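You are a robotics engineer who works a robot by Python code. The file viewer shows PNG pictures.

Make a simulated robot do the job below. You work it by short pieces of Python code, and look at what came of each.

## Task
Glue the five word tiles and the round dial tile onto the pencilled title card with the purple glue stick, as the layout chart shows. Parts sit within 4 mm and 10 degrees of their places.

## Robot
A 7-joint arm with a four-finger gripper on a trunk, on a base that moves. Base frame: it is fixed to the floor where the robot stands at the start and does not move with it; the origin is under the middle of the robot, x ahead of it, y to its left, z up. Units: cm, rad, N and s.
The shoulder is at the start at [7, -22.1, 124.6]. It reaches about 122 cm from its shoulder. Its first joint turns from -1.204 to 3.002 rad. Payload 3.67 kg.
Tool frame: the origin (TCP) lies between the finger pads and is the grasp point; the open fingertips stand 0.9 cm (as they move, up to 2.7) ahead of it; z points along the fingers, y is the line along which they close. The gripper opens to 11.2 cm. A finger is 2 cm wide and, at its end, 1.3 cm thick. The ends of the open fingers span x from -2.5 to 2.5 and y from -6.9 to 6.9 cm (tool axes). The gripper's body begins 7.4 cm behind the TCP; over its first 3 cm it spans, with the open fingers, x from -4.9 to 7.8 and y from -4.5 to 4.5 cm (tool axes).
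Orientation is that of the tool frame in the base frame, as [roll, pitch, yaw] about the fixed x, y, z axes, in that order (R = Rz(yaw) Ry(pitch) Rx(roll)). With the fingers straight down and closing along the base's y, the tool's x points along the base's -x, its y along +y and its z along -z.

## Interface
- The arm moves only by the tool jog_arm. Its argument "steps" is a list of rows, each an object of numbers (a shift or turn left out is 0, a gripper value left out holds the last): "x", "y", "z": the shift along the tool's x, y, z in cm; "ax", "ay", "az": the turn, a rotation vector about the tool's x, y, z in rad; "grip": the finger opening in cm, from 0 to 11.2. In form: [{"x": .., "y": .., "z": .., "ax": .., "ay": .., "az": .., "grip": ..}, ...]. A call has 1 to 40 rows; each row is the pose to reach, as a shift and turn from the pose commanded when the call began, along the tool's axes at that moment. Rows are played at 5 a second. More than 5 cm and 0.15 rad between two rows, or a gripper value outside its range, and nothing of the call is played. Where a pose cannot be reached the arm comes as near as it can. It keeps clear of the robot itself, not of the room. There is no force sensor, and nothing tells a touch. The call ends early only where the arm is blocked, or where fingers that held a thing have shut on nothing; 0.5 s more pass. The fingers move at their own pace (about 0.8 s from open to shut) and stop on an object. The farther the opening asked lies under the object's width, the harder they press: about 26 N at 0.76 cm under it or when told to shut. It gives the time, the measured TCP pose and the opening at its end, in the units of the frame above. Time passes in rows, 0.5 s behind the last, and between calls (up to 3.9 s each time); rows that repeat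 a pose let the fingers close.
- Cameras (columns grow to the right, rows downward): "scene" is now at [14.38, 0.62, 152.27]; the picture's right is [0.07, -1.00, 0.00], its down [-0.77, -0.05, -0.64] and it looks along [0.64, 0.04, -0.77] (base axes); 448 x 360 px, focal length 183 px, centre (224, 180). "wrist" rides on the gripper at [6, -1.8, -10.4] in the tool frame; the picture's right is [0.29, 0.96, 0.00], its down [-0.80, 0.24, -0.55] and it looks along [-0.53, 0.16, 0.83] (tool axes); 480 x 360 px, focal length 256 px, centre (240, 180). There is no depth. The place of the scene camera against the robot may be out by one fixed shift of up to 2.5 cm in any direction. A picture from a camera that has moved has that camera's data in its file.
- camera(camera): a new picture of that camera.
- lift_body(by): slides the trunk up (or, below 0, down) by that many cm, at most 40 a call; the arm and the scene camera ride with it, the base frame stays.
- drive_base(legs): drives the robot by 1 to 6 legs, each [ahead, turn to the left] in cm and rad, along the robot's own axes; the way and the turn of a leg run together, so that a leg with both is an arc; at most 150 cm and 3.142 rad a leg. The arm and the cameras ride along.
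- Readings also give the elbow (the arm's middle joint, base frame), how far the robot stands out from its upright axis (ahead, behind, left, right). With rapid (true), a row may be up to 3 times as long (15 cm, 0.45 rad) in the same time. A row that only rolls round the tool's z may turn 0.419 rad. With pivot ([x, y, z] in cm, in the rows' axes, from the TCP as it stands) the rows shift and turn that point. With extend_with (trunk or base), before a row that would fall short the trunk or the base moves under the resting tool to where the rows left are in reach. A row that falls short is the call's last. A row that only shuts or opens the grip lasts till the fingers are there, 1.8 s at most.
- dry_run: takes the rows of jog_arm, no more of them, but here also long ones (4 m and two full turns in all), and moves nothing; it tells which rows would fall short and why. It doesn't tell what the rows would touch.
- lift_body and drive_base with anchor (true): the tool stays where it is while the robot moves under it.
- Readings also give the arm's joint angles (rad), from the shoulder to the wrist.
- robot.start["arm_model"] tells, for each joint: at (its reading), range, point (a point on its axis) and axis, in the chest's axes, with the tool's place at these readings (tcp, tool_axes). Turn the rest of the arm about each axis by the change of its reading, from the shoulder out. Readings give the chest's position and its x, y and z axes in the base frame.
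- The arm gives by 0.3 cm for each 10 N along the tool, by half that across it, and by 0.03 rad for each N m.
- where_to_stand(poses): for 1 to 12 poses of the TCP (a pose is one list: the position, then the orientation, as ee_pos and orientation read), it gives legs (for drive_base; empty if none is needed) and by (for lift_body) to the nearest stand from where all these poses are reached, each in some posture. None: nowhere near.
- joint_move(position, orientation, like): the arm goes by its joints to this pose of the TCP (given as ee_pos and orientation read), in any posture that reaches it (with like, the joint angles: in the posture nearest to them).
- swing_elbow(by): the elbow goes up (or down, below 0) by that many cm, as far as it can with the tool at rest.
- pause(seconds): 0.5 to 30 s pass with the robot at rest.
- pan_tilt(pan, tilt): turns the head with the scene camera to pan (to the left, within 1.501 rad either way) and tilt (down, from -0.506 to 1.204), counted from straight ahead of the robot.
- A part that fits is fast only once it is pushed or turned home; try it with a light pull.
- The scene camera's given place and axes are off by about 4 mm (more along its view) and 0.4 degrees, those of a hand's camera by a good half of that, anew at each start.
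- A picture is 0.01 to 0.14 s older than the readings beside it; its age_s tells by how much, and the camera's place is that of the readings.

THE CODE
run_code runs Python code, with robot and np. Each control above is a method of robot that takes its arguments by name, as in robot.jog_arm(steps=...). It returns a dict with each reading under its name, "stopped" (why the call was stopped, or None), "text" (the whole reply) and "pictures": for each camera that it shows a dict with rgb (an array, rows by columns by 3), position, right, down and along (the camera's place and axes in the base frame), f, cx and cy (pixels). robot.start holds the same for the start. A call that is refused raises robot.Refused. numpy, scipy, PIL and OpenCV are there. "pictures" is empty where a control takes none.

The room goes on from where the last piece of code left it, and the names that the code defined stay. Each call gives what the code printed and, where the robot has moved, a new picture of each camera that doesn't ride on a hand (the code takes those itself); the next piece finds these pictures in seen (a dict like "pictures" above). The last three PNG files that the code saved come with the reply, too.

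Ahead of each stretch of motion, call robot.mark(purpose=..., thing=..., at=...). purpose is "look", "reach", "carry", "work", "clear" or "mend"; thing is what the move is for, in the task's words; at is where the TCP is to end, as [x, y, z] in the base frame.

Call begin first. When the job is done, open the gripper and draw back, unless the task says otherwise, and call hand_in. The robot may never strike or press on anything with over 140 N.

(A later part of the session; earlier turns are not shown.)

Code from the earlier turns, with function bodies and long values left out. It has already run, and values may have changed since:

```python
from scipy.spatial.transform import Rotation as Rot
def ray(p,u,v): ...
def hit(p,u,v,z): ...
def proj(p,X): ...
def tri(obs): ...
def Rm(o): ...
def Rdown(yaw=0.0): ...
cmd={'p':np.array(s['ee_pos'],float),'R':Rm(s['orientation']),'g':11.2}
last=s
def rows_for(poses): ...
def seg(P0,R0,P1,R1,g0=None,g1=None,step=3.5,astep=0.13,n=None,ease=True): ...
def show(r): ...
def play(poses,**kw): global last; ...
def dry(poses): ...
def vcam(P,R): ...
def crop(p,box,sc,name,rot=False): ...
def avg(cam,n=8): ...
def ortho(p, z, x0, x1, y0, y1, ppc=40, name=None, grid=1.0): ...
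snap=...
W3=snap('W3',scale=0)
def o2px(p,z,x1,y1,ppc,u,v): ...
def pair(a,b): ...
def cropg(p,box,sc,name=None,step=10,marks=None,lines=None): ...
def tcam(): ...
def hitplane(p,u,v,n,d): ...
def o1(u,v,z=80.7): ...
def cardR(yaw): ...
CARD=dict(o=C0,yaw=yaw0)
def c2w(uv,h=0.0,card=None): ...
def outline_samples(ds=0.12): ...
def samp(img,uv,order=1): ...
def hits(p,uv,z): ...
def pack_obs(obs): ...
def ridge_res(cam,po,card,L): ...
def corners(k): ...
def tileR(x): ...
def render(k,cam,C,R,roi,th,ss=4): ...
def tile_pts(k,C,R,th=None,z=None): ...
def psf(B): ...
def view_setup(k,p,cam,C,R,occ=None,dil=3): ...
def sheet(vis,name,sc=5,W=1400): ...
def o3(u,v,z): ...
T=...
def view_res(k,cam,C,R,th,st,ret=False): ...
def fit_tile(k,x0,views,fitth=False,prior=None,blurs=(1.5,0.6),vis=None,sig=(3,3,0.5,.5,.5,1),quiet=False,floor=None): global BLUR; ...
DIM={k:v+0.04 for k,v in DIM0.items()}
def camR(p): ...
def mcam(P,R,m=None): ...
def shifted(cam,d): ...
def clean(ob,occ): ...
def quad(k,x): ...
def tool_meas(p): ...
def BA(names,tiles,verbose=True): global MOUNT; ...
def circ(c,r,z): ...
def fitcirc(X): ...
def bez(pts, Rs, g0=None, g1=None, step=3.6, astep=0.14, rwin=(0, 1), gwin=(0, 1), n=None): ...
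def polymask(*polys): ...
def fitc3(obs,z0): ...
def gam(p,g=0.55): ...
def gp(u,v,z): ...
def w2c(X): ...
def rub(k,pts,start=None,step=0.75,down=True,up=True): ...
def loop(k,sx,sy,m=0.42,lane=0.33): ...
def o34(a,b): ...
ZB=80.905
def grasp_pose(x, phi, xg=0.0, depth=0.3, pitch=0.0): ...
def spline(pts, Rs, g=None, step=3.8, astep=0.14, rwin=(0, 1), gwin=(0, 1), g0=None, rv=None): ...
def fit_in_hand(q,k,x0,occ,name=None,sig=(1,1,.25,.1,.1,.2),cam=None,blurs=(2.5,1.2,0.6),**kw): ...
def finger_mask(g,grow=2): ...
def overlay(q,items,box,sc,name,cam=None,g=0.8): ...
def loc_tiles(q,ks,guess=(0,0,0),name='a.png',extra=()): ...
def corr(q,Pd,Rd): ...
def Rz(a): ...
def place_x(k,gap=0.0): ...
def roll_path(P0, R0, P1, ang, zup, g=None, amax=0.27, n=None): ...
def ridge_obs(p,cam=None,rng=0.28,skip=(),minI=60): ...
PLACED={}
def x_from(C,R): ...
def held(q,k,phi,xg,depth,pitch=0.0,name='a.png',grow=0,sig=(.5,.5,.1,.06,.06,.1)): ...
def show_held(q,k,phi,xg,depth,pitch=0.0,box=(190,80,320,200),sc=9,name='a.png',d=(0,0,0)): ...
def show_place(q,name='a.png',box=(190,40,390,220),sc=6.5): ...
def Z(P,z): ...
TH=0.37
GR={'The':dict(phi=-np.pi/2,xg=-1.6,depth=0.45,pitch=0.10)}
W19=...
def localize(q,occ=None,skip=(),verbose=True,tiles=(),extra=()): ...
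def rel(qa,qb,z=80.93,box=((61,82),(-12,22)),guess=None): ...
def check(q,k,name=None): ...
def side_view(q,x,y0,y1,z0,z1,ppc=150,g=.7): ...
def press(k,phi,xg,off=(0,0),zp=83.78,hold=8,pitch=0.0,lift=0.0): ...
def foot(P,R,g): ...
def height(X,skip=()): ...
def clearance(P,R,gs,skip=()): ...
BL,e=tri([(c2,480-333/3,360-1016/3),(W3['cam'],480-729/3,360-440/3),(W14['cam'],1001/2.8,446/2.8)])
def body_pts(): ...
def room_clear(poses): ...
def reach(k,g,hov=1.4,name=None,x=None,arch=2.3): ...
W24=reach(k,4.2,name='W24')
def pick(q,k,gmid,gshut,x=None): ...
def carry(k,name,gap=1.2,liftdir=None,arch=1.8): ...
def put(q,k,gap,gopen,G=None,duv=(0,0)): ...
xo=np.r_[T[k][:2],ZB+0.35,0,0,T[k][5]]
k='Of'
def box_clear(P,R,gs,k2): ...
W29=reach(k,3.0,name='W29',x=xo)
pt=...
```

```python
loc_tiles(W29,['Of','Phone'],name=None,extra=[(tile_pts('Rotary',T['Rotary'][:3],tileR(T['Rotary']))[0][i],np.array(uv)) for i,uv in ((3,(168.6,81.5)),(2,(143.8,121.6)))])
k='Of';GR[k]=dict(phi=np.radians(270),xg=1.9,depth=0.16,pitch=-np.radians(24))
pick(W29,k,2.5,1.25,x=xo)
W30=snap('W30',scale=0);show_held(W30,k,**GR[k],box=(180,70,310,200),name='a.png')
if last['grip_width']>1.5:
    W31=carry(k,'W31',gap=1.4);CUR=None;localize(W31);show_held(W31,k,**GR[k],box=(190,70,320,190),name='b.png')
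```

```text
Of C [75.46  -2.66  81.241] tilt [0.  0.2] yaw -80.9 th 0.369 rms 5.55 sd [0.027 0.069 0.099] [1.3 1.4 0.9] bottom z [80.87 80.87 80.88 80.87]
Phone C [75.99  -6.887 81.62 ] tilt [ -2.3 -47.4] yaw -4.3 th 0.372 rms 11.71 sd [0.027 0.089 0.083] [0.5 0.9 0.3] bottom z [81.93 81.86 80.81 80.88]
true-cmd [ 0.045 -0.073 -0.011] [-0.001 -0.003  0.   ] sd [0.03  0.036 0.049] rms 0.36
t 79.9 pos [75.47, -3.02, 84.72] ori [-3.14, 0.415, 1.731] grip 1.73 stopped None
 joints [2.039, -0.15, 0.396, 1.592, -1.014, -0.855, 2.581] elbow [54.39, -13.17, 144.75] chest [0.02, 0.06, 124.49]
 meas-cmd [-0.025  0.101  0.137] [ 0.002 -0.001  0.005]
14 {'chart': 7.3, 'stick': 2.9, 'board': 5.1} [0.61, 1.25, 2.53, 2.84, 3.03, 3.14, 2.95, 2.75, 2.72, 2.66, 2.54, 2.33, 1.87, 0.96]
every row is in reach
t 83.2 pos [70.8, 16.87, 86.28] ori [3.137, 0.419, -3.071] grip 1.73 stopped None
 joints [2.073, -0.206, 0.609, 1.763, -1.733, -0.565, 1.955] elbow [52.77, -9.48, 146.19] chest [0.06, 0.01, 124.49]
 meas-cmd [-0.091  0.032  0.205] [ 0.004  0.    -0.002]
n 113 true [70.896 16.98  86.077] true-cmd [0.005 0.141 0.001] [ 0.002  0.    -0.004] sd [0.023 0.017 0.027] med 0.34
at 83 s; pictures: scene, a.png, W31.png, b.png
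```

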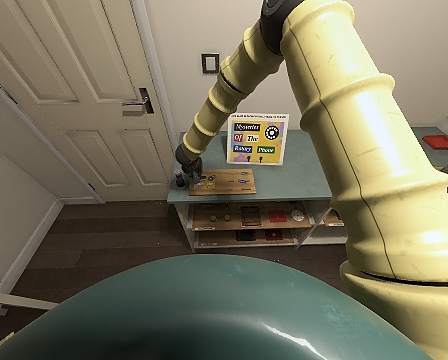

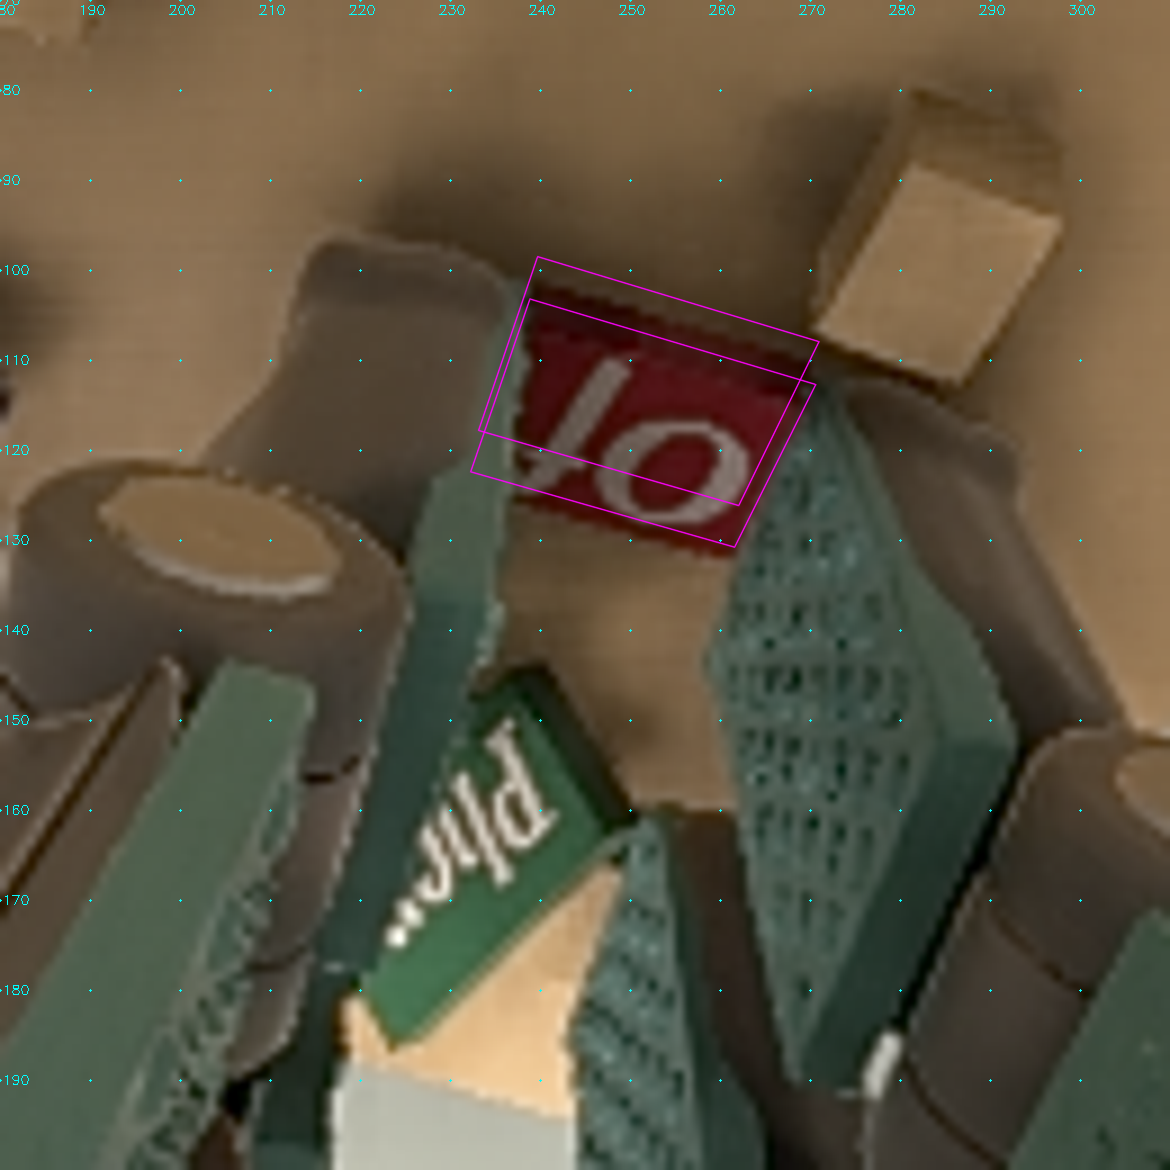

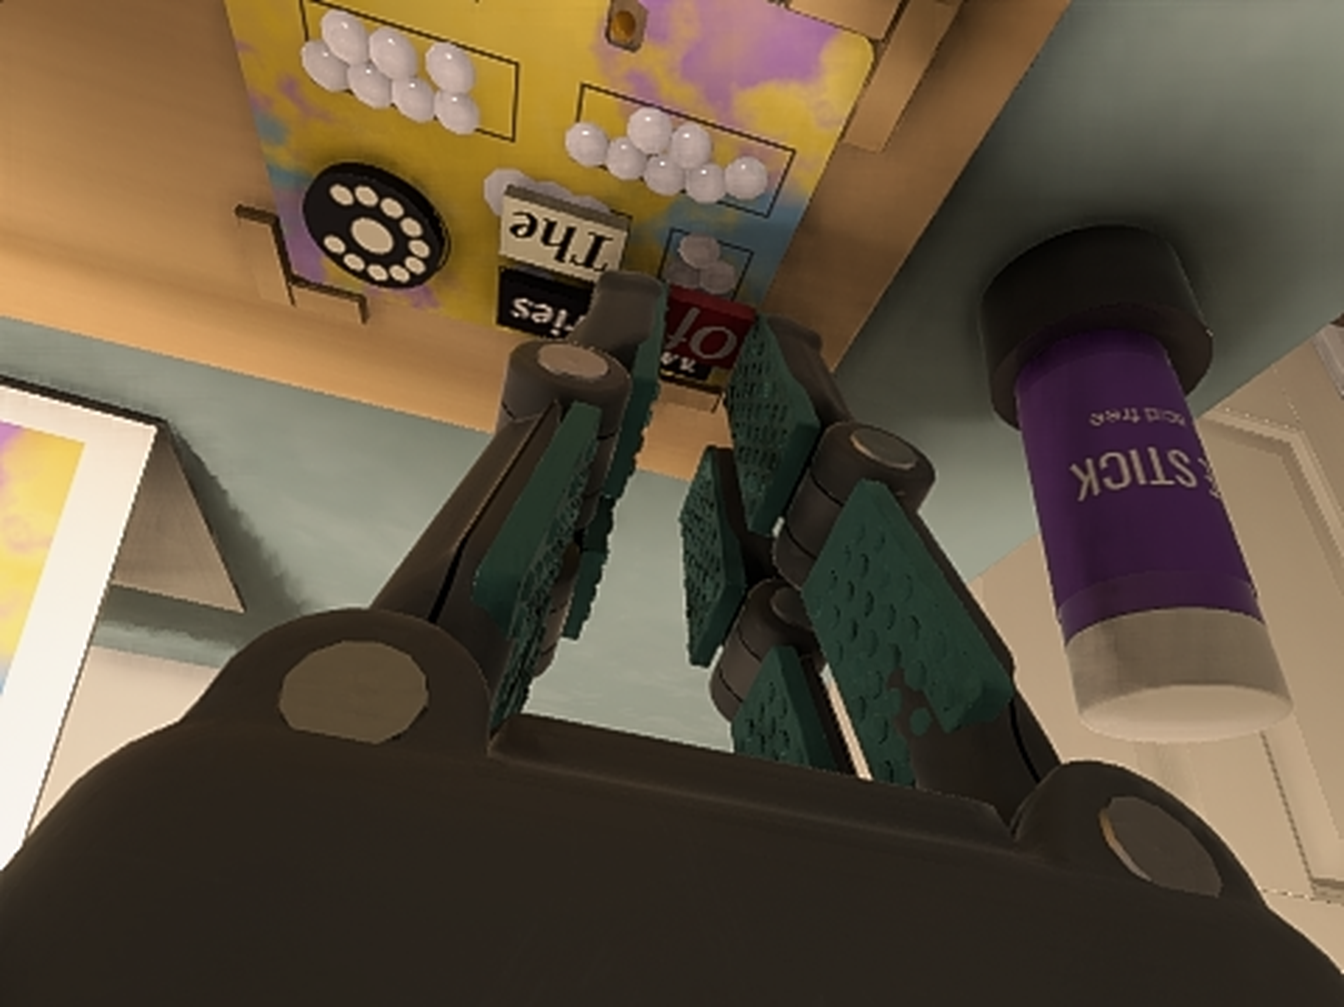

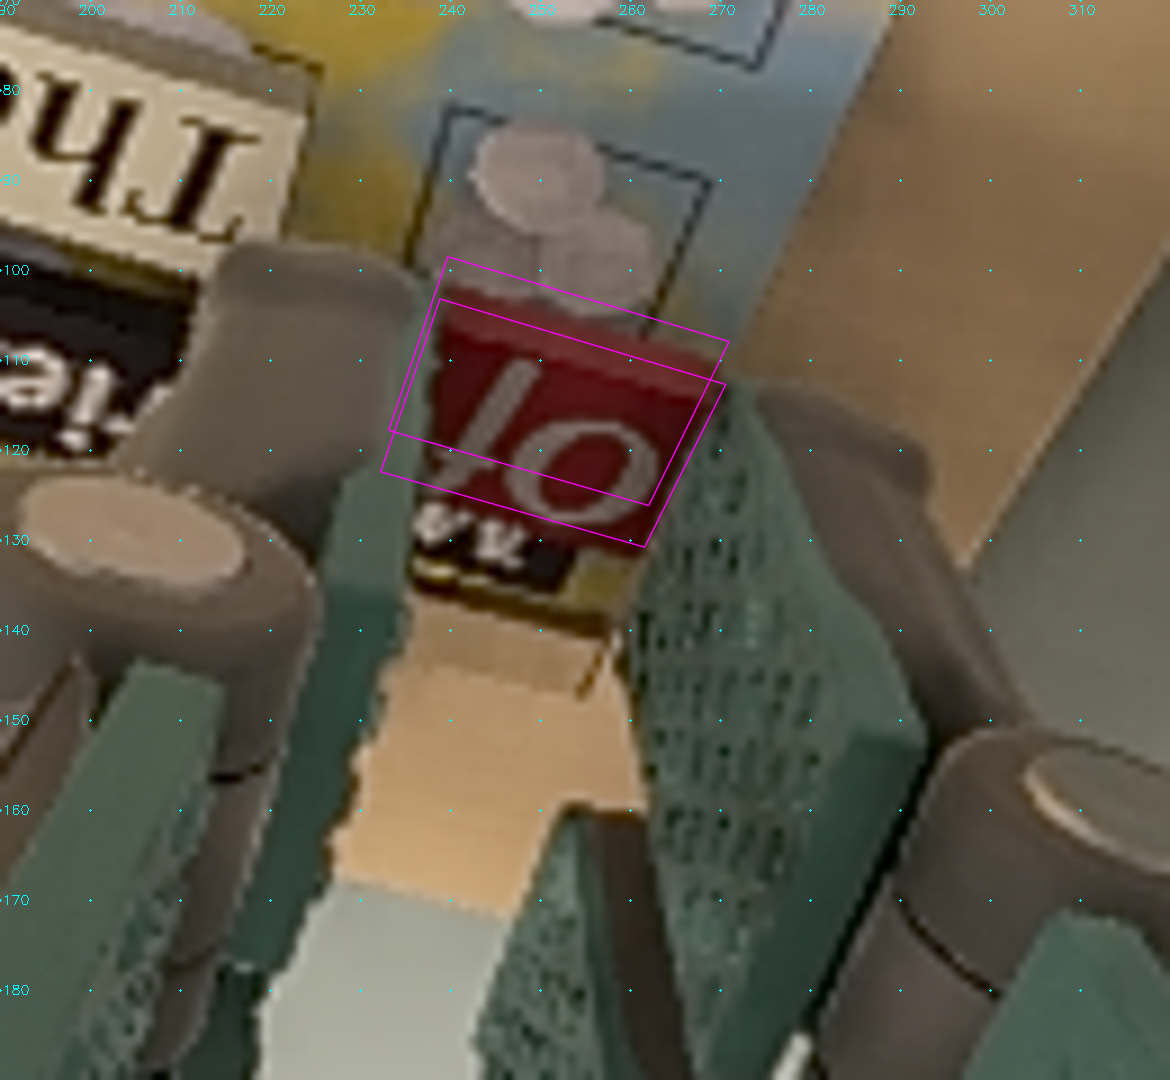

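```python
def corr2(q,Pd,Rd,w=0.7):
    Pt,Rt=q['tool'];return Pd-(Pt-q['cmdp'])*w,Rot.from_rotvec(Rot.from_matrix(q['cmdR']@Rt.T).as_rotvec()*w).as_matrix()@Rd
def put(q,k,gopen,G=None,margin=-0.03):
    G=G or GR[k];gs=(last['grip_width'],gopen)
    gap=max(0,margin-min(clearance(*grasp_pose(place_x(k),**G),gs,(k,)).values()));print('gap',gap)
    Pp,Rp=corr2(q,*grasp_pose(place_x(k,gap),**G))
    play([(cmd['p']+(Pp-cmd['p'])*[1,1,.4],Rp,None),(Pp+[0,0,.2],Rp,None),(Pp,Rp,None),(Pp,Rp,None),(Pp,Rp,gopen)])
check(W31,'Dial');check(W31,'The')
k=CUR='Of';G=dict(GR[k],xg=1.82,depth=0.10)
put(W31,k,2.35,G)
W32=snap('W32',scale=0,n=12);W32['contact']=True
localize(W32);show_place(W32,box=(100,0,320,160),sc=6);xO=check(W32,k,'b.png');check(W32,'The')
```

```text
Dial off (u,v) cm [0.11 0.  ] turn deg 2.0
The off (u,v) cm [0.04 0.1 ] turn deg -0.4
gap 0.31000000000000005
t 84.5 pos [70.8, 16.8, 85.1] ori [3.14, 0.417, -3.068] grip 2.33 stopped None
 joints [2.058, -0.213, 0.599, 1.758, -1.752, -0.562, 1.972] elbow [52.79, -9.14, 145.34] chest [0.02, 0.06, 124.49]
 meas-cmd [-0.014  0.066  0.088] [ 0.003  0.002 -0.003]
n 105 true [70.746 16.912 84.995] true-cmd [-0.068  0.178 -0.018] [ 0.003  0.001 -0.006] sd [0.022 0.013 0.028] med 0.37
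Of off (u,v) cm [-0.09 -0.03] turn deg -0.4
The off (u,v) cm [0.04 0.1 ] turn deg -1.2
at 85 s; pictures: scene, a.png, b.png
```

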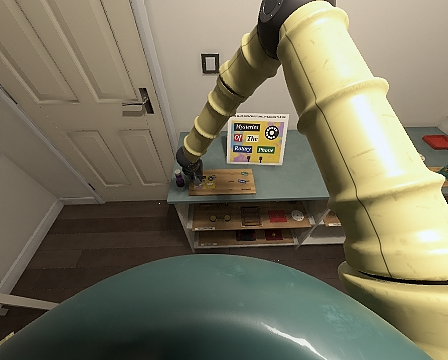

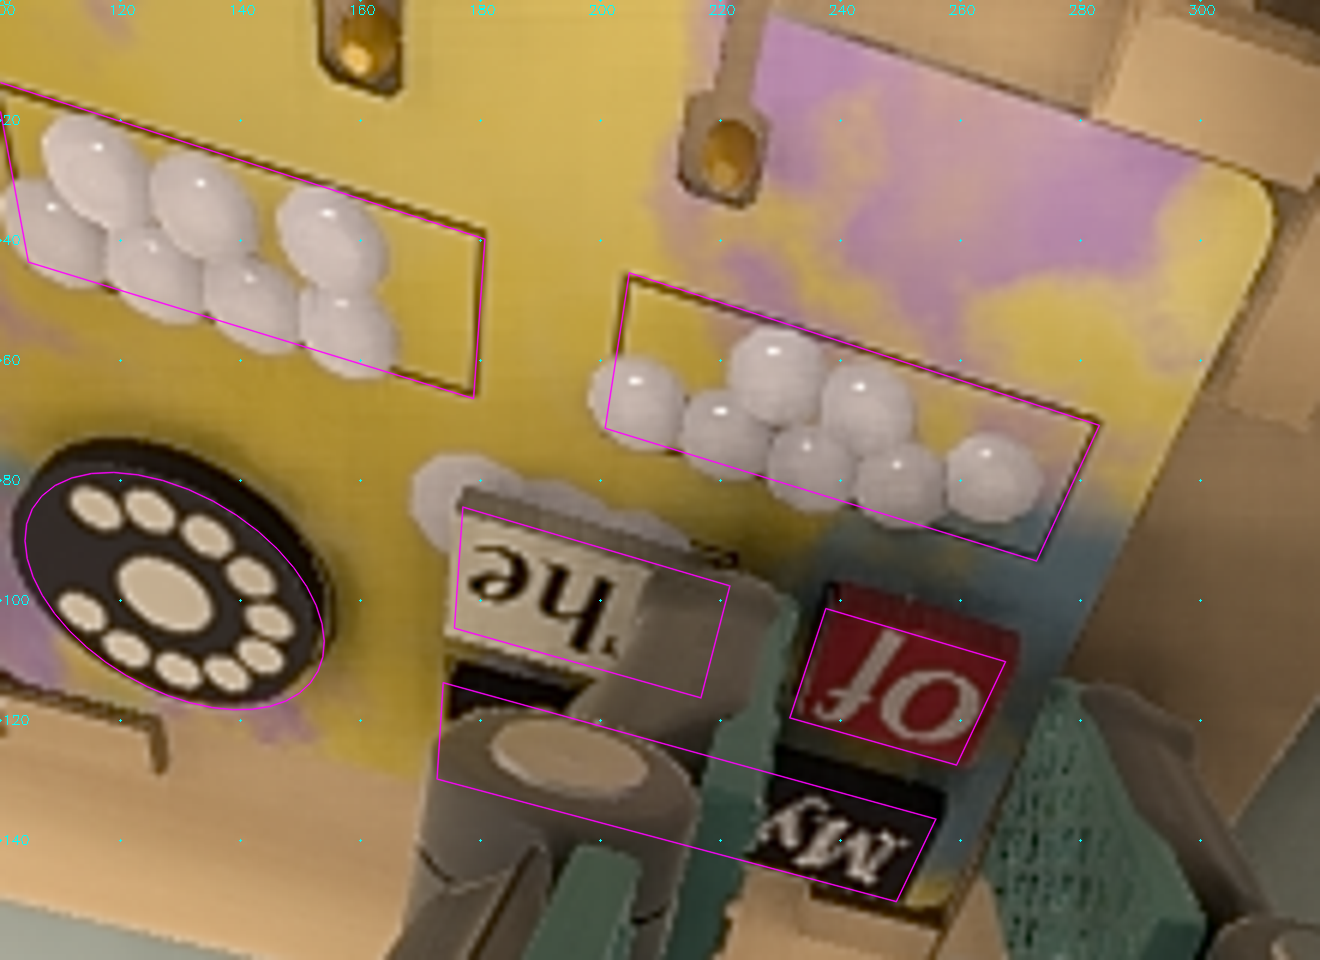

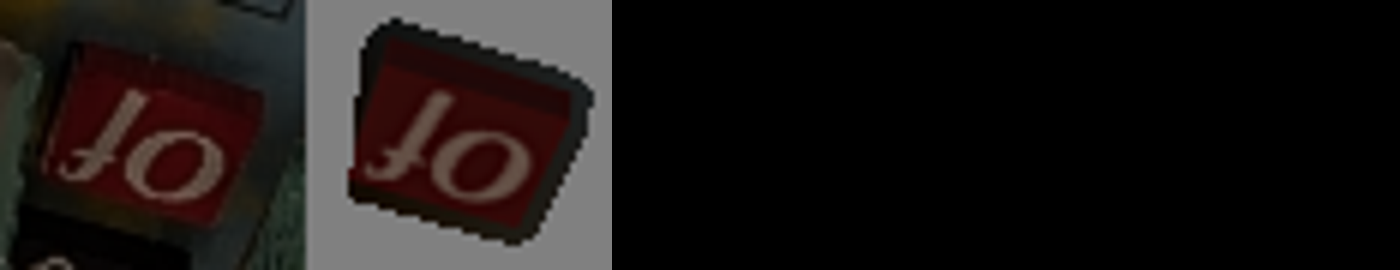

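```python
PLACED['Of']=np.r_[xO[:2],CARD['o'][2]+TH,0,0,xO[5]]
press('Of',GR['Of']['phi'],2.55,off=(0.05,-0.15),zp=83.8,pitch=GR['Of']['pitch'])
W33=snap('W33',scale=0,n=12);W33['contact']=True;localize(W33);show_place(W33,box=(100,0,320,160),sc=5,name='c.png')
k='Rotary';GR[k]=dict(phi=-np.pi/2,xg=2.03,depth=0.34,pitch=-0.06)
W34=reach(k,5.2,name='W34',arch=3.0)
if W34:
    loc_tiles(W34,['Rotary','Phone'],name=None)
    overlay(W34,[(k,T[k]) for k in ('Phone','Rotary')],(140,40,360,210),6,'a.png',cam=W34['cam'])
```

```text
t 87.4 pos [71.49, 16.81, 85.0] ori [3.136, 0.416, -3.071] grip 0.0 stopped None
 joints [2.051, -0.215, 0.593, 1.738, -1.735, -0.555, 1.948] elbow [53.38, -9.07, 144.78] chest [0.01, 0.03, 124.55]
 meas-cmd [-0.006 -0.001  0.419] [0.005 0.003 0.005]
n 107 true [71.468 16.918 84.821] true-cmd [-0.028  0.106  0.24 ] [0.003 0.002 0.003] sd [0.02  0.012 0.027] med 0.36
10 {'chart': 15.3, 'stick': 2.7, 'board': 2.8} [0.36, 1.84, 2.64, 2.93, 3.34, 3.18, 2.92, 2.4, 1.6, 0.58] {'rest': -0.63, 'board': -0.02}
every row is in reach
t 89.9 pos [69.39, -5.02, 85.8] ori [3.138, 0.857, 2.91] grip 5.19 stopped None
 joints [2.011, 0.023, 0.476, 2.107, -2.478, -1.129, 2.728] elbow [55.37, -21.7, 143.96] chest [0.04, 0.03, 124.53]
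 meas-cmd [0.269 0.042 0.076] [-0.002  0.001 -0.001]
Rotary C [70.801 -5.431 81.571] tilt [ -9.7 -40.2] yaw -13.5 th 0.362 rms 13.28 sd [0.035 0.004 0.016] [0.6 0.7 0.5] bottom z [81.77 81.77 80.83 80.82]
Phone C [75.738 -6.866 81.698] tilt [  4.3 -57.1] yaw 1.3 th 0.373 rms 21.88 sd [0.063 0.008 0.021] [1.2 1.2 0.8] bottom z [82.18 82.02 80.82 80.97]
true-cmd [-0.15  -0.125 -0.161] [ 0.     0.001 -0.001] sd [0.076 0.025 0.04 ] rms 0.89
at 90 s; pictures: scene, c.png, W34.png, a.png
```

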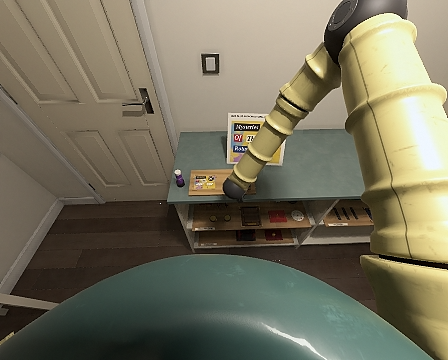

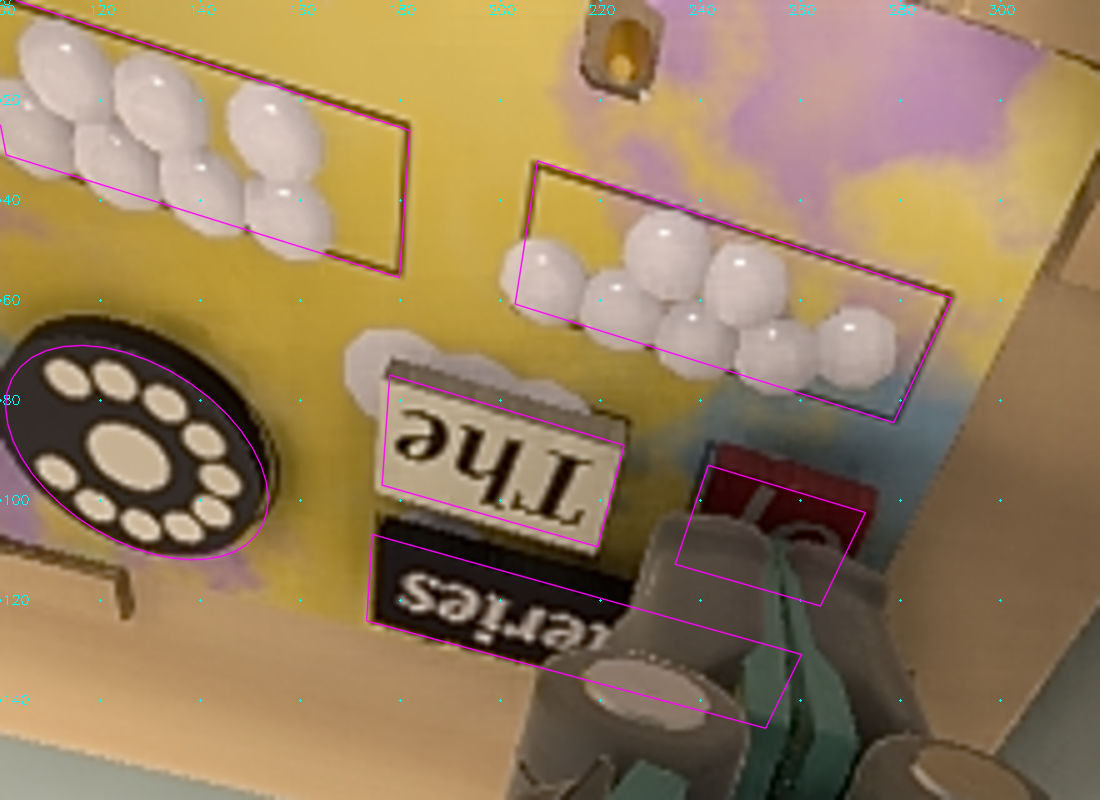

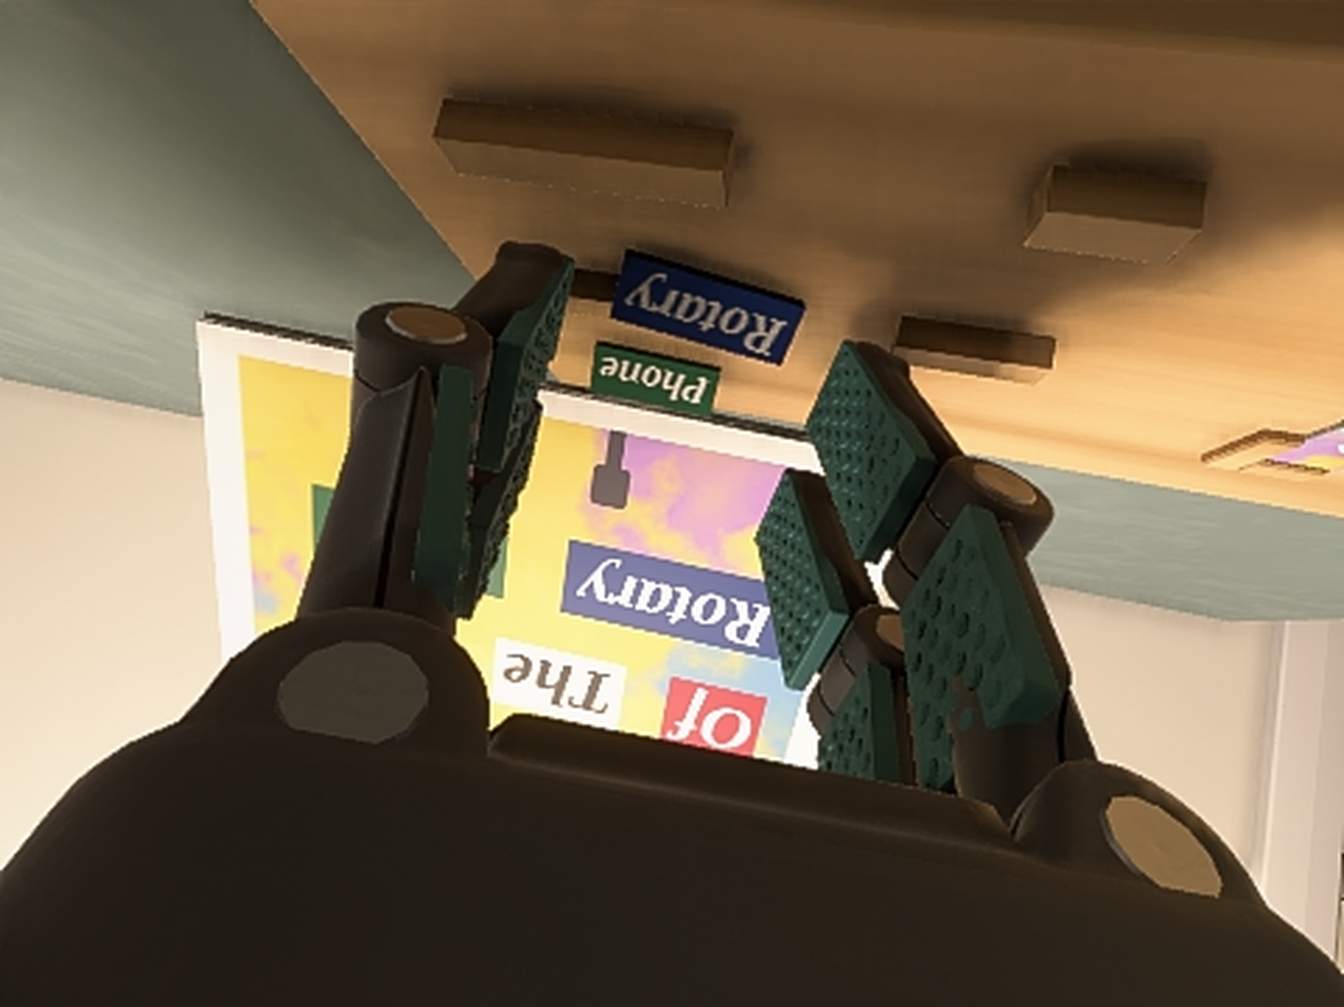

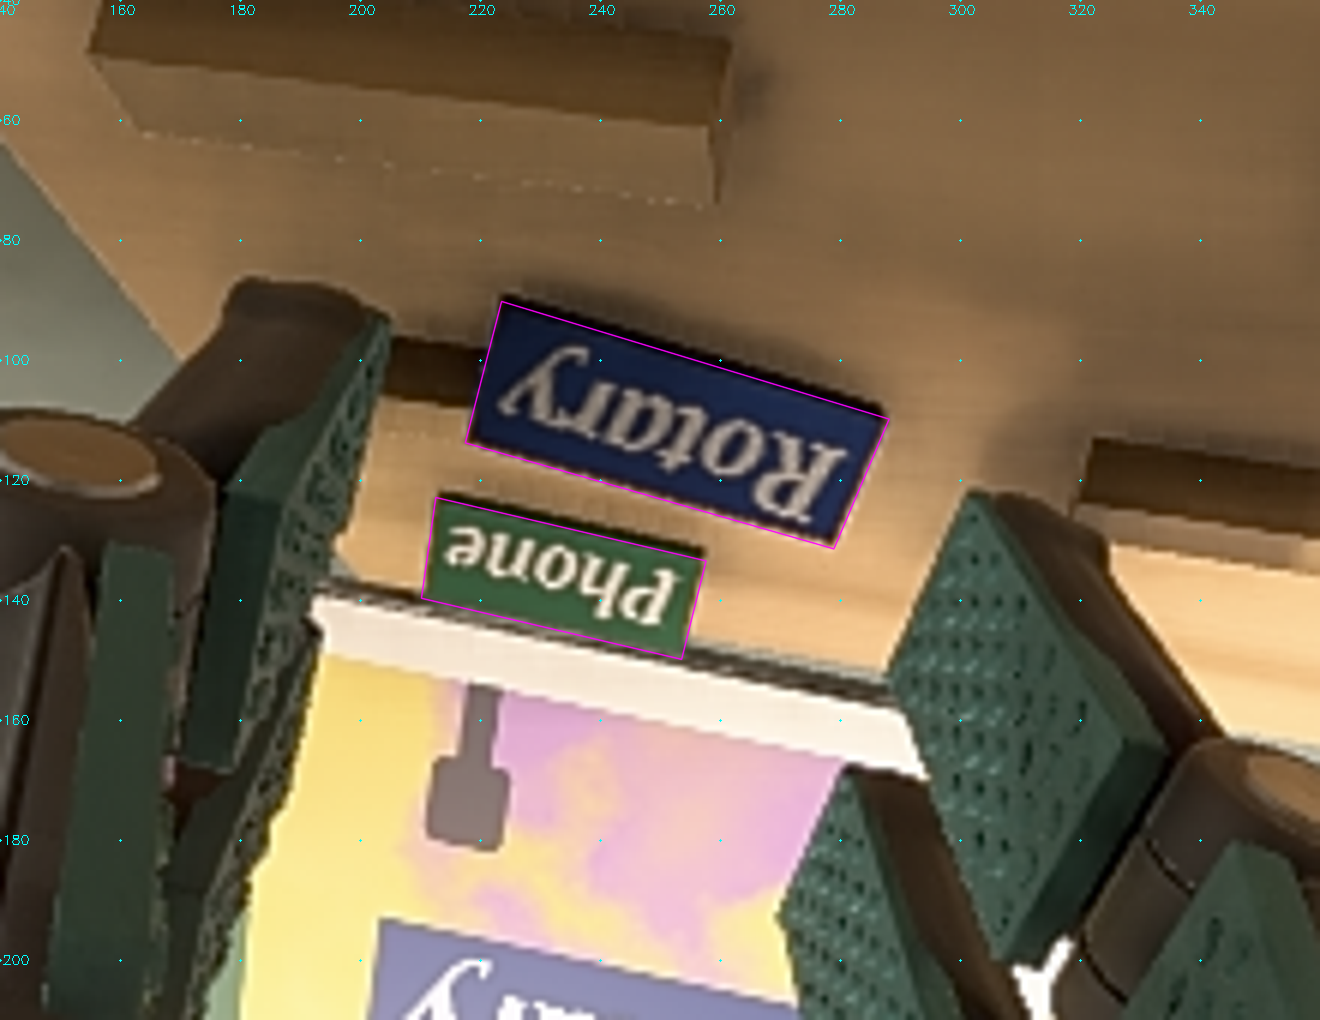

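```python
def h3(u,v): return o2px(W3,84.5,80,12,55,u,v)
LM={}
for nm,obs in {'long nl':[(W3,h3(934,767)),(W29,np.array([217,212])/2.8)],'long fl':[(W3,h3(930,722)),(W29,np.array([263,223])/2.8)],
   'long fr':[(W3,h3(1141,702)),(W29,np.array([284,380])/2.8),(W19,np.array([208,359])/2.8)],'long nr':[(W3,h3(1146,746)),(W29,np.array([247,374])/2.8),(W19,np.array([207,319])/2.8)],
   'dial nr':[(W3,h3(754,542)),(W29,np.array([494,155])/2.8)],'dial fr':[(W3,h3(750,498)),(W29,np.array([541,171])/2.8)]}.items():
    X,e=tri([(q['cam'],*uv) for q,uv in obs]);LM[nm]=X;print(nm,X,e)
zr=np.mean([v[2] for v in LM.values()])
for nm,uv in (('the nr',(716,171)),('the nl',(778,213)),('the fl',(757,247)),('the fr',(695,203))): LM[nm]=hit(W24['cam'],uv[0]/2.8,uv[1]/2.8,zr)
ex=[(LM[n],np.array(uv,float)) for n,uv in (('long nr',(155.2,48.3)),('long nl',(257.8,61)),('long fl',(259.5,74.8)),('long fr',(163,62)),('dial nr',(321.3,123.7)))]+[(LM[n],np.array(uv)/2.8) for n,uv in (('the nr',(1049,197)),('the nl',(1201,212)),('the fl',(1172,263)),('the fr',(1025,245)))]
loc_tiles(W34,['Rotary'],guess=(-.1,-.1,-.15),name='b.png',extra=ex)
print([(proj(W34['cam'],X)-uv).round(1).tolist() for X,uv in ex])
overlay(W34,[(k,T[k]) for k in ('Phone','Rotary')],(190,70,310,160),11,'a.png',cam=W34['cam'])
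for g in (4.5,4.7,4.9): print(g,clearance(*grasp_pose(T['Rotary'],**GR['Rotary']),(g,3.9),('Rotary',)))
```

```text
long nl [66.106 -5.308 81.395] [array([ 0.1, -0.1]), array([0.1, 0.1])]
long fl [67.003 -5.19  81.375] [array([ 0.7, -0.6]), array([1. , 1.2])]
long fr [67.45  -9.656 81.483] [array([0.2, 0. ]), array([0.4, 0.8]), array([ 0.6, -0.6])]
long nr [66.567 -9.761 81.538] [array([-0.1,  0.7]), array([-0.4, -0.2]), array([-0.1, -0.5])]
dial nr [70.85  -1.536 81.456] [array([ 0., -0.]), array([0. , 0.1])]
dial fr [71.723 -1.437 81.487] [array([ 0.3, -0.4]), array([0.6, 0.9])]
Rotary C [70.92  -5.446 81.517] tilt [-10.  -40.1] yaw -13.6 th 0.363 rms 13.36 sd [0.035 0.004 0.016] [0.6 0.7 0.5] bottom z [81.71 81.73 80.78 80.76]
true-cmd [-0.024 -0.121 -0.217] [-0.003  0.002 -0.005] sd [0.031 0.018 0.02 ] rms 2.52
[[-0.7, 1.9], [-0.1, -2.6], [0.4, -3.3], [1.0, 0.1], [-1.3, -0.6], [0.9, 3.0], [0.1, 3.4], [-4.8, -0.5], [-0.2, -0.4]]
4.5 {'rest': 0.68, 'board': -0.02}
4.7 {'rest': 0.68, 'board': -0.02}
4.9 {'rest': 0.68, 'board': -0.02}
at 90 s; pictures: b.png, a.png
```

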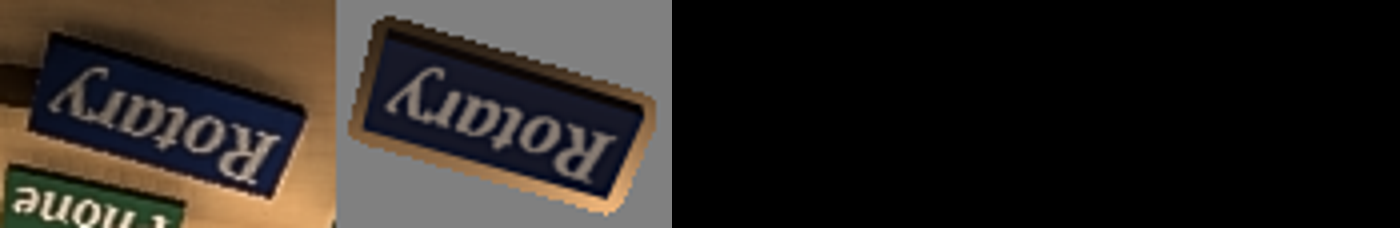

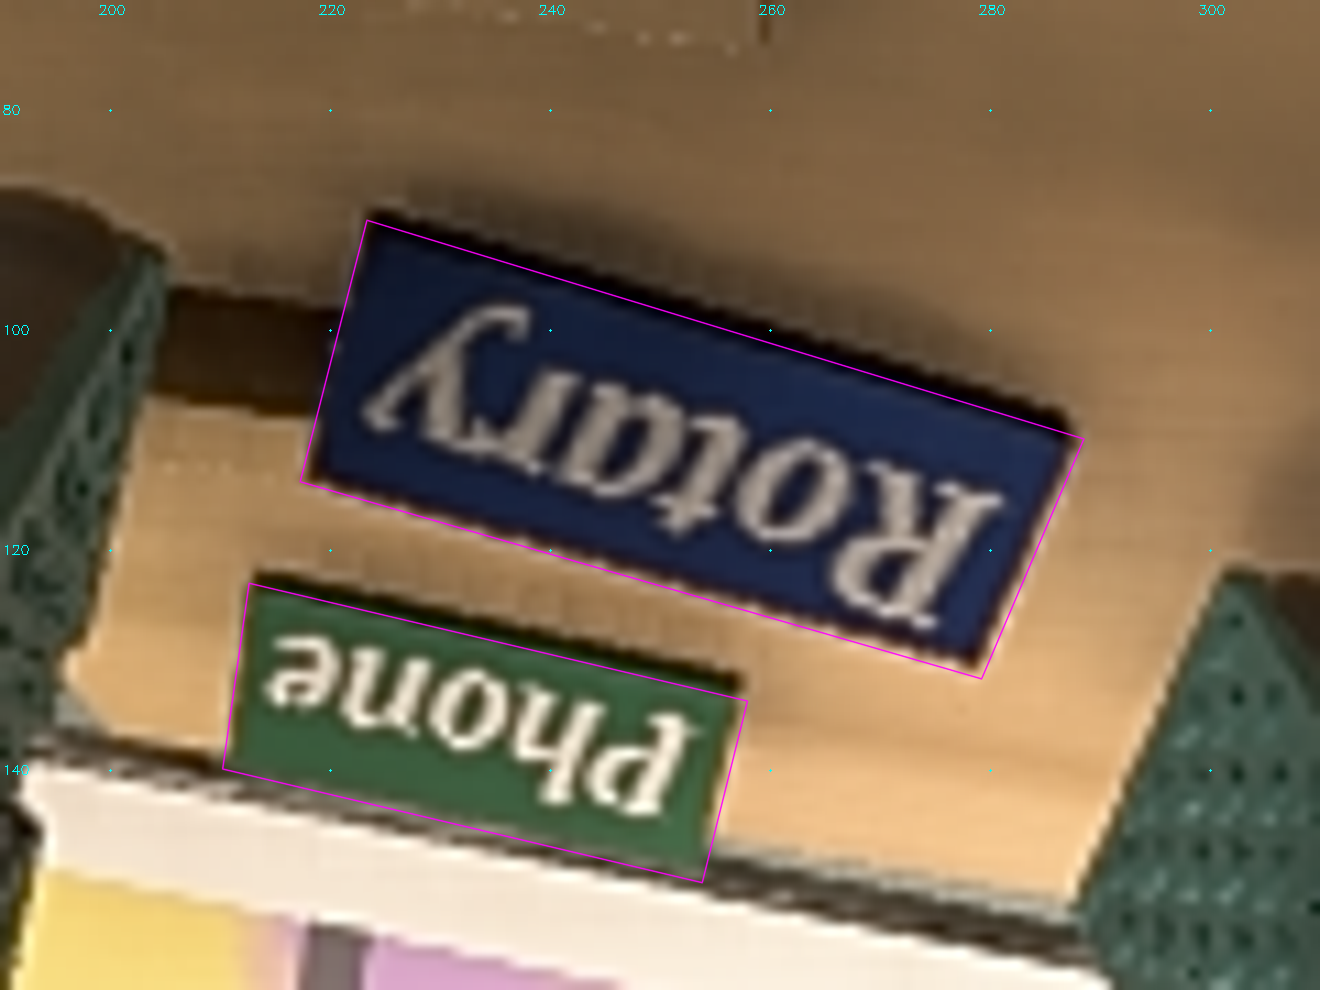

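```python
zr=81.5
for nm,uv in (('long nl',(934,767)),('long fl',(930,722)),('long fr',(1141,702)),('long nr',(1146,746)),('dial nr',(754,542))): LM[nm]=hit(W3['cam'],*h3(*uv),zr)
for nm,uv in (('the nr',(716,171)),('the nl',(778,213)),('the fl',(757,247)),('the fr',(695,203))): LM[nm]=hit(W24['cam'],uv[0]/2.8,uv[1]/2.8,zr)
ex=[(LM[n],np.array(uv,float)) for n,uv in (('long nr',(155.2,48.3)),('long nl',(257.8,61)),('long fl',(259.5,74.8)),('long fr',(163,62)),('dial nr',(321.3,123.7)))]+[(LM['the fr'],np.array((1025,245))/2.8)]
loc_tiles(W34,['Rotary'],guess=(-.05,-.12,-.2),name=None,extra=ex)
print([(proj(W34['cam'],X)-uv).round(1).tolist() for X,uv in ex])
k='Rotary'
def pick(q,k,gmid,gshut,x=None):
    Pg,Rg=corr(q,*grasp_pose(T[k] if x is None else x,**GR[k]));d=Pg-cmd['p'];ax=Rg[:,2]*(d@Rg[:,2])
    play([(cmd['p']+(d-ax)+ax*.3,Rg,gmid),(Pg-ax*.3,Rg,gmid),(Pg,Rg,gmid),(Pg,Rg,gmid),(Pg,Rg,gshut),(Pg,Rg,gshut)])
if np.linalg.norm(W34['tool'][0]-W34['cmdp']-[-.04,-.12,-.2])<0.15:
    pick(W34,k,4.7,3.35)
    W35=snap('W35',scale=0);show_held(W35,k,**GR[k],box=(190,60,320,180),name='a.png')
    if last['grip_width']>3.6:
        W36=carry(k,'W36',gap=1.4,liftdir=(-.25,.06,.97));CUR=None;localize(W36,tiles=('Dial',));show_held(W36,k,**GR[k],box=(190,60,320,180),name='b.png')
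```

```text
Rotary C [70.905 -5.446 81.536] tilt [ -9.7 -40.2] yaw -13.4 th 0.363 rms 13.3 sd [0.035 0.004 0.016] [0.6 0.7 0.5] bottom z [81.73 81.74 80.79 80.79]
true-cmd [-0.042 -0.141 -0.199] [-0.     0.001  0.001] sd [0.039 0.018 0.025] rms 0.97
[[-0.6, 0.2], [0.3, -0.3], [-0.4, -0.3], [1.0, 0.2], [-1.5, -0.2], [-0.2, 0.9]]
t 91.4 pos [70.21, -5.1, 84.98] ori [3.135, 0.86, 2.908] grip 3.82 stopped None
 joints [1.997, 0.024, 0.471, 2.079, -2.482, -1.115, 2.717] elbow [55.8, -21.5, 143.14] chest [0.08, 0.03, 124.63]
 meas-cmd [ 0.015  0.055 -0.027] [-0.001 -0.001 -0.   ]
11 {'chart': 15.1, 'stick': 4.1, 'board': 3.7} [0.86, 1.36, 2.14, 2.76, 2.89, 2.89, 2.92, 2.87, 2.57, 2.02, 1.14]
every row is in reach
t 94.1 pos [70.06, 15.63, 85.71] ori [-3.139, 0.058, -3.069] grip 3.82 stopped None
 joints [1.92, -0.03, 0.775, 1.616, -1.204, -0.789, 1.299] elbow [56.71, -18.13, 139.75] chest [0.08, 0.02, 124.62]
 meas-cmd [-0.039 -0.046  0.215] [-0.003  0.002 -0.002]
n 83 true [70.163 15.705 85.516] true-cmd [0.064 0.029 0.021] [-0.001  0.001 -0.006] sd [0.02  0.021 0.038] med 0.45
at 94 s; pictures: scene, a.png, W36.png, b.png
```

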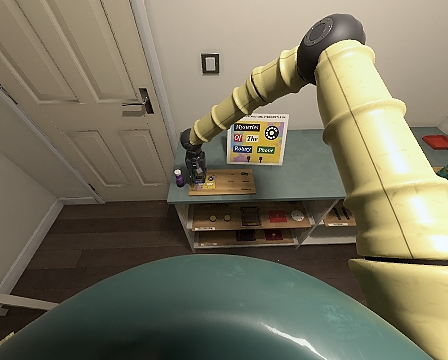

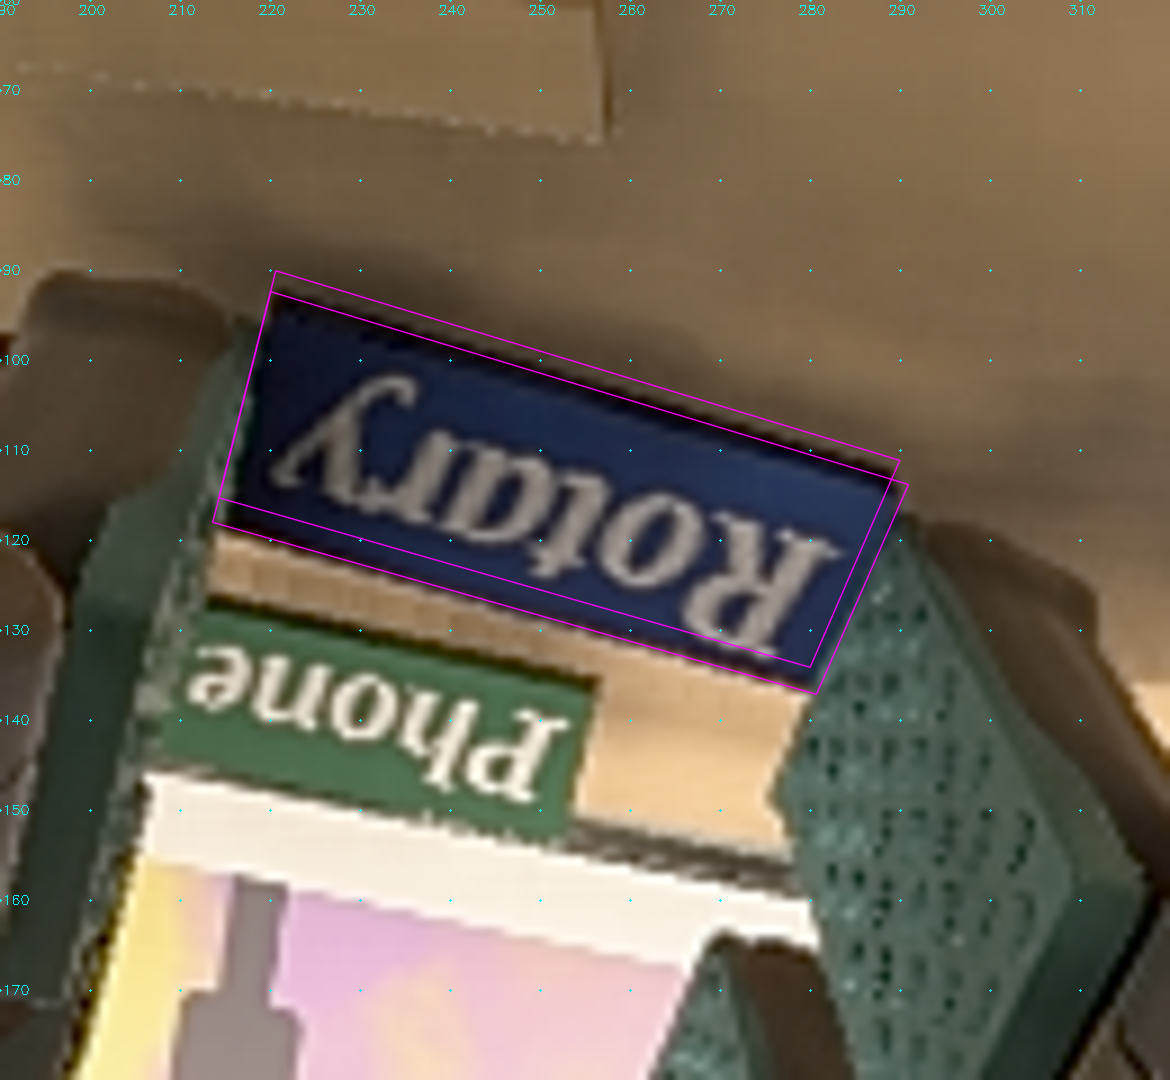

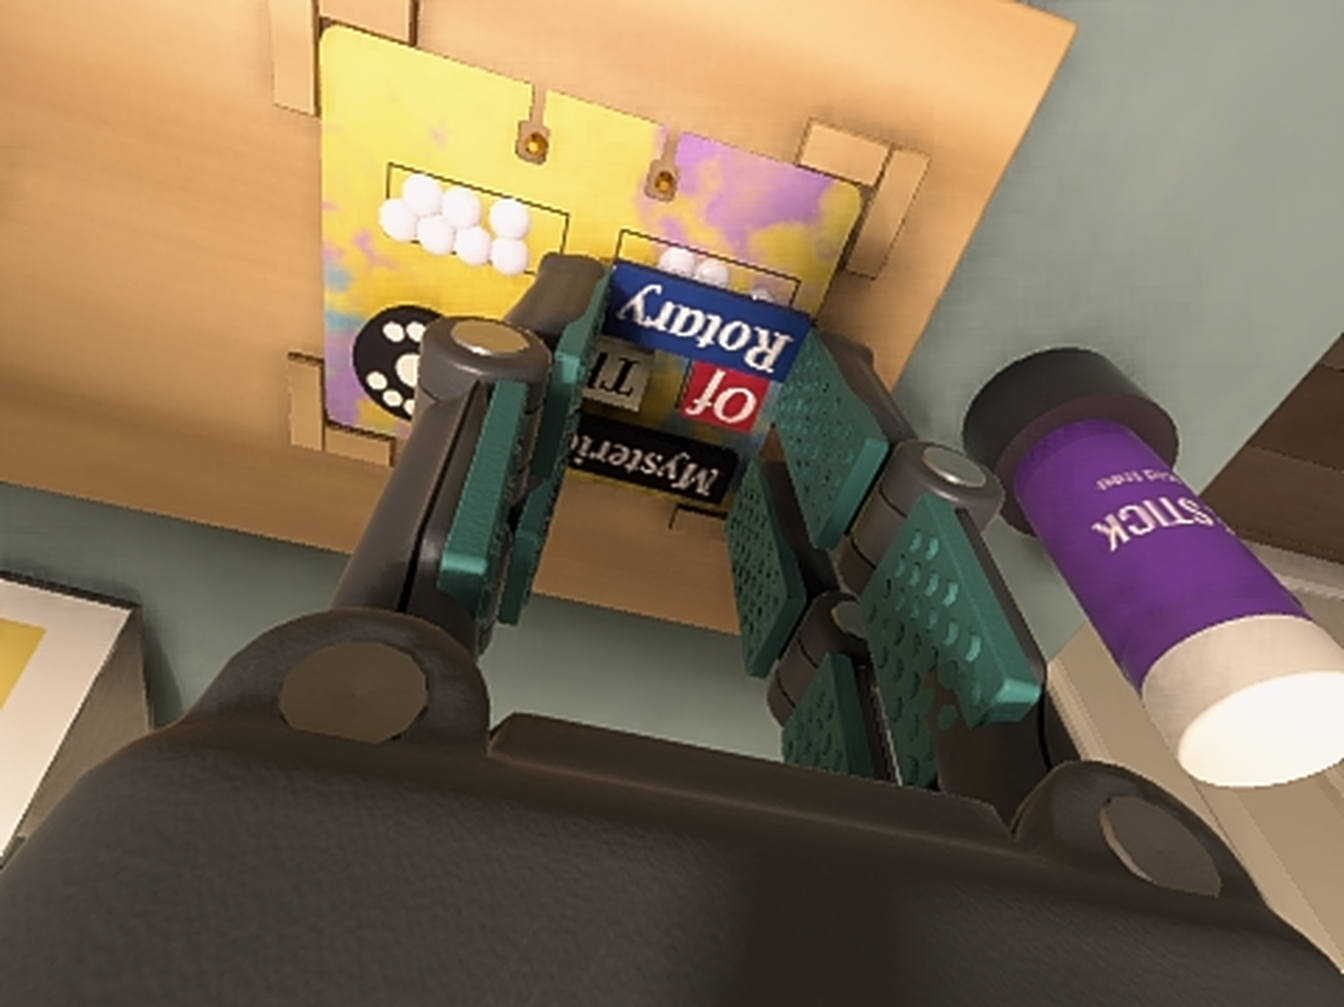

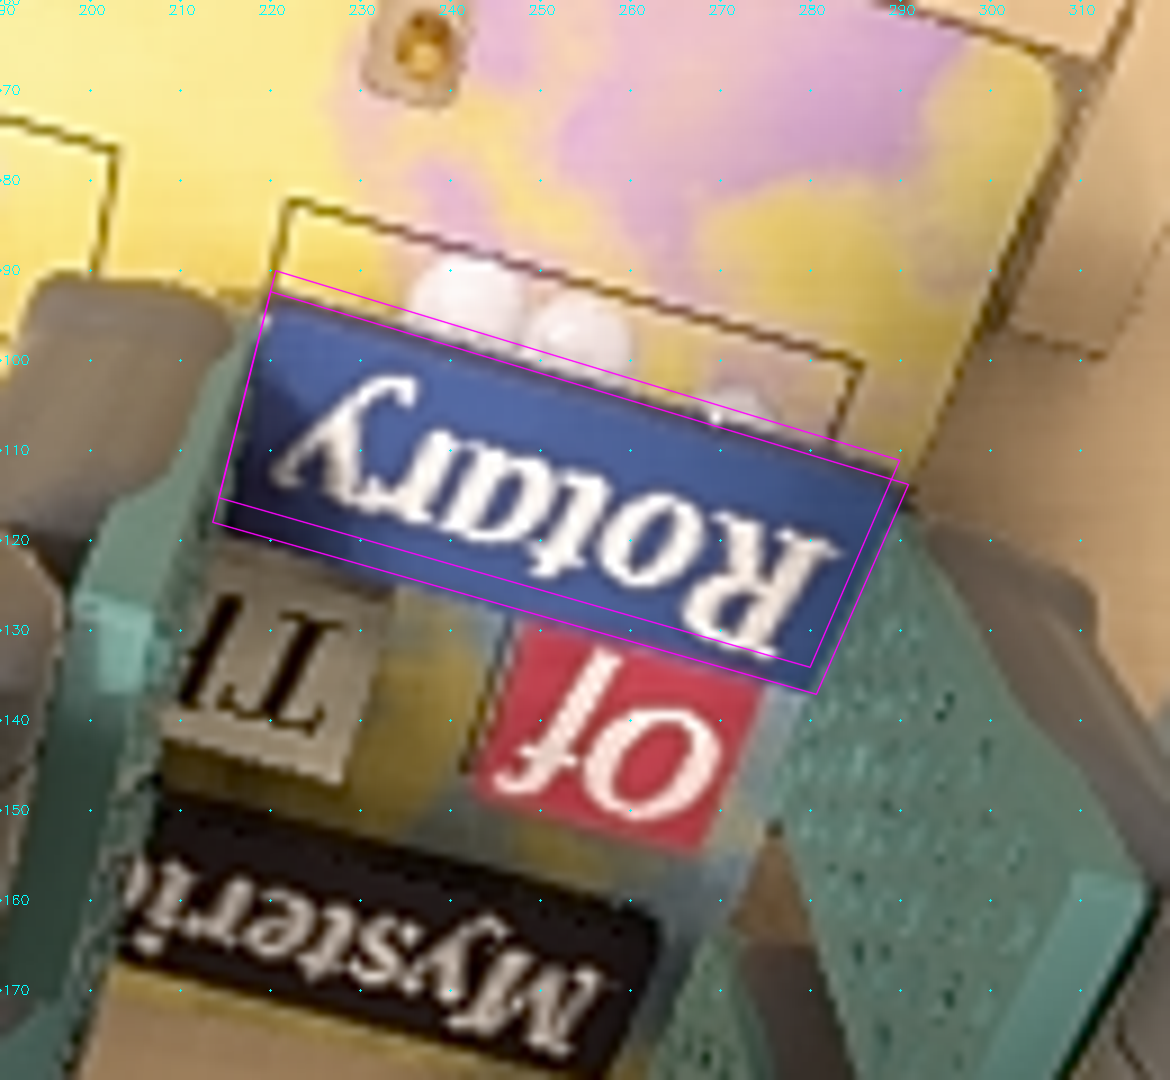

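```python
k=CUR='Rotary';G=dict(GR[k],xg=1.98,depth=0.32,pitch=-0.08)
put(W36,k,4.45,G)
W37=snap('W37',scale=0,n=12);W37['contact']=True
localize(W37,tiles=('Dial',));show_place(W37,box=(100,30,330,200),sc=6);xR=check(W37,k,'b.png');check(W37,'Of');check(W37,'Mysteries')
```

```text
gap 0.17
t 95.3 pos [69.98, 15.71, 84.41] ori [-3.141, 0.078, -3.059] grip 4.42 stopped None
 joints [1.918, -0.045, 0.75, 1.625, -1.236, -0.75, 1.326] elbow [56.68, -17.18, 139.75] chest [0.09, 0.03, 124.62]
 meas-cmd [0.037 0.062 0.107] [-0.001  0.003  0.004]
n 32 true [70.068 15.725 84.239] true-cmd [ 0.125  0.077 -0.064] [ 0.001  0.003 -0.007] sd [0.032 0.026 0.071] med 0.26
Rotary off (u,v) cm [-0.1   0.05] turn deg -0.3
Of off (u,v) cm [-0.09 -0.  ] turn deg -0.6
Mysteries off (u,v) cm [-0.06  0.03] turn deg -1.1
at 95 s; pictures: scene, a.png, b.png
```

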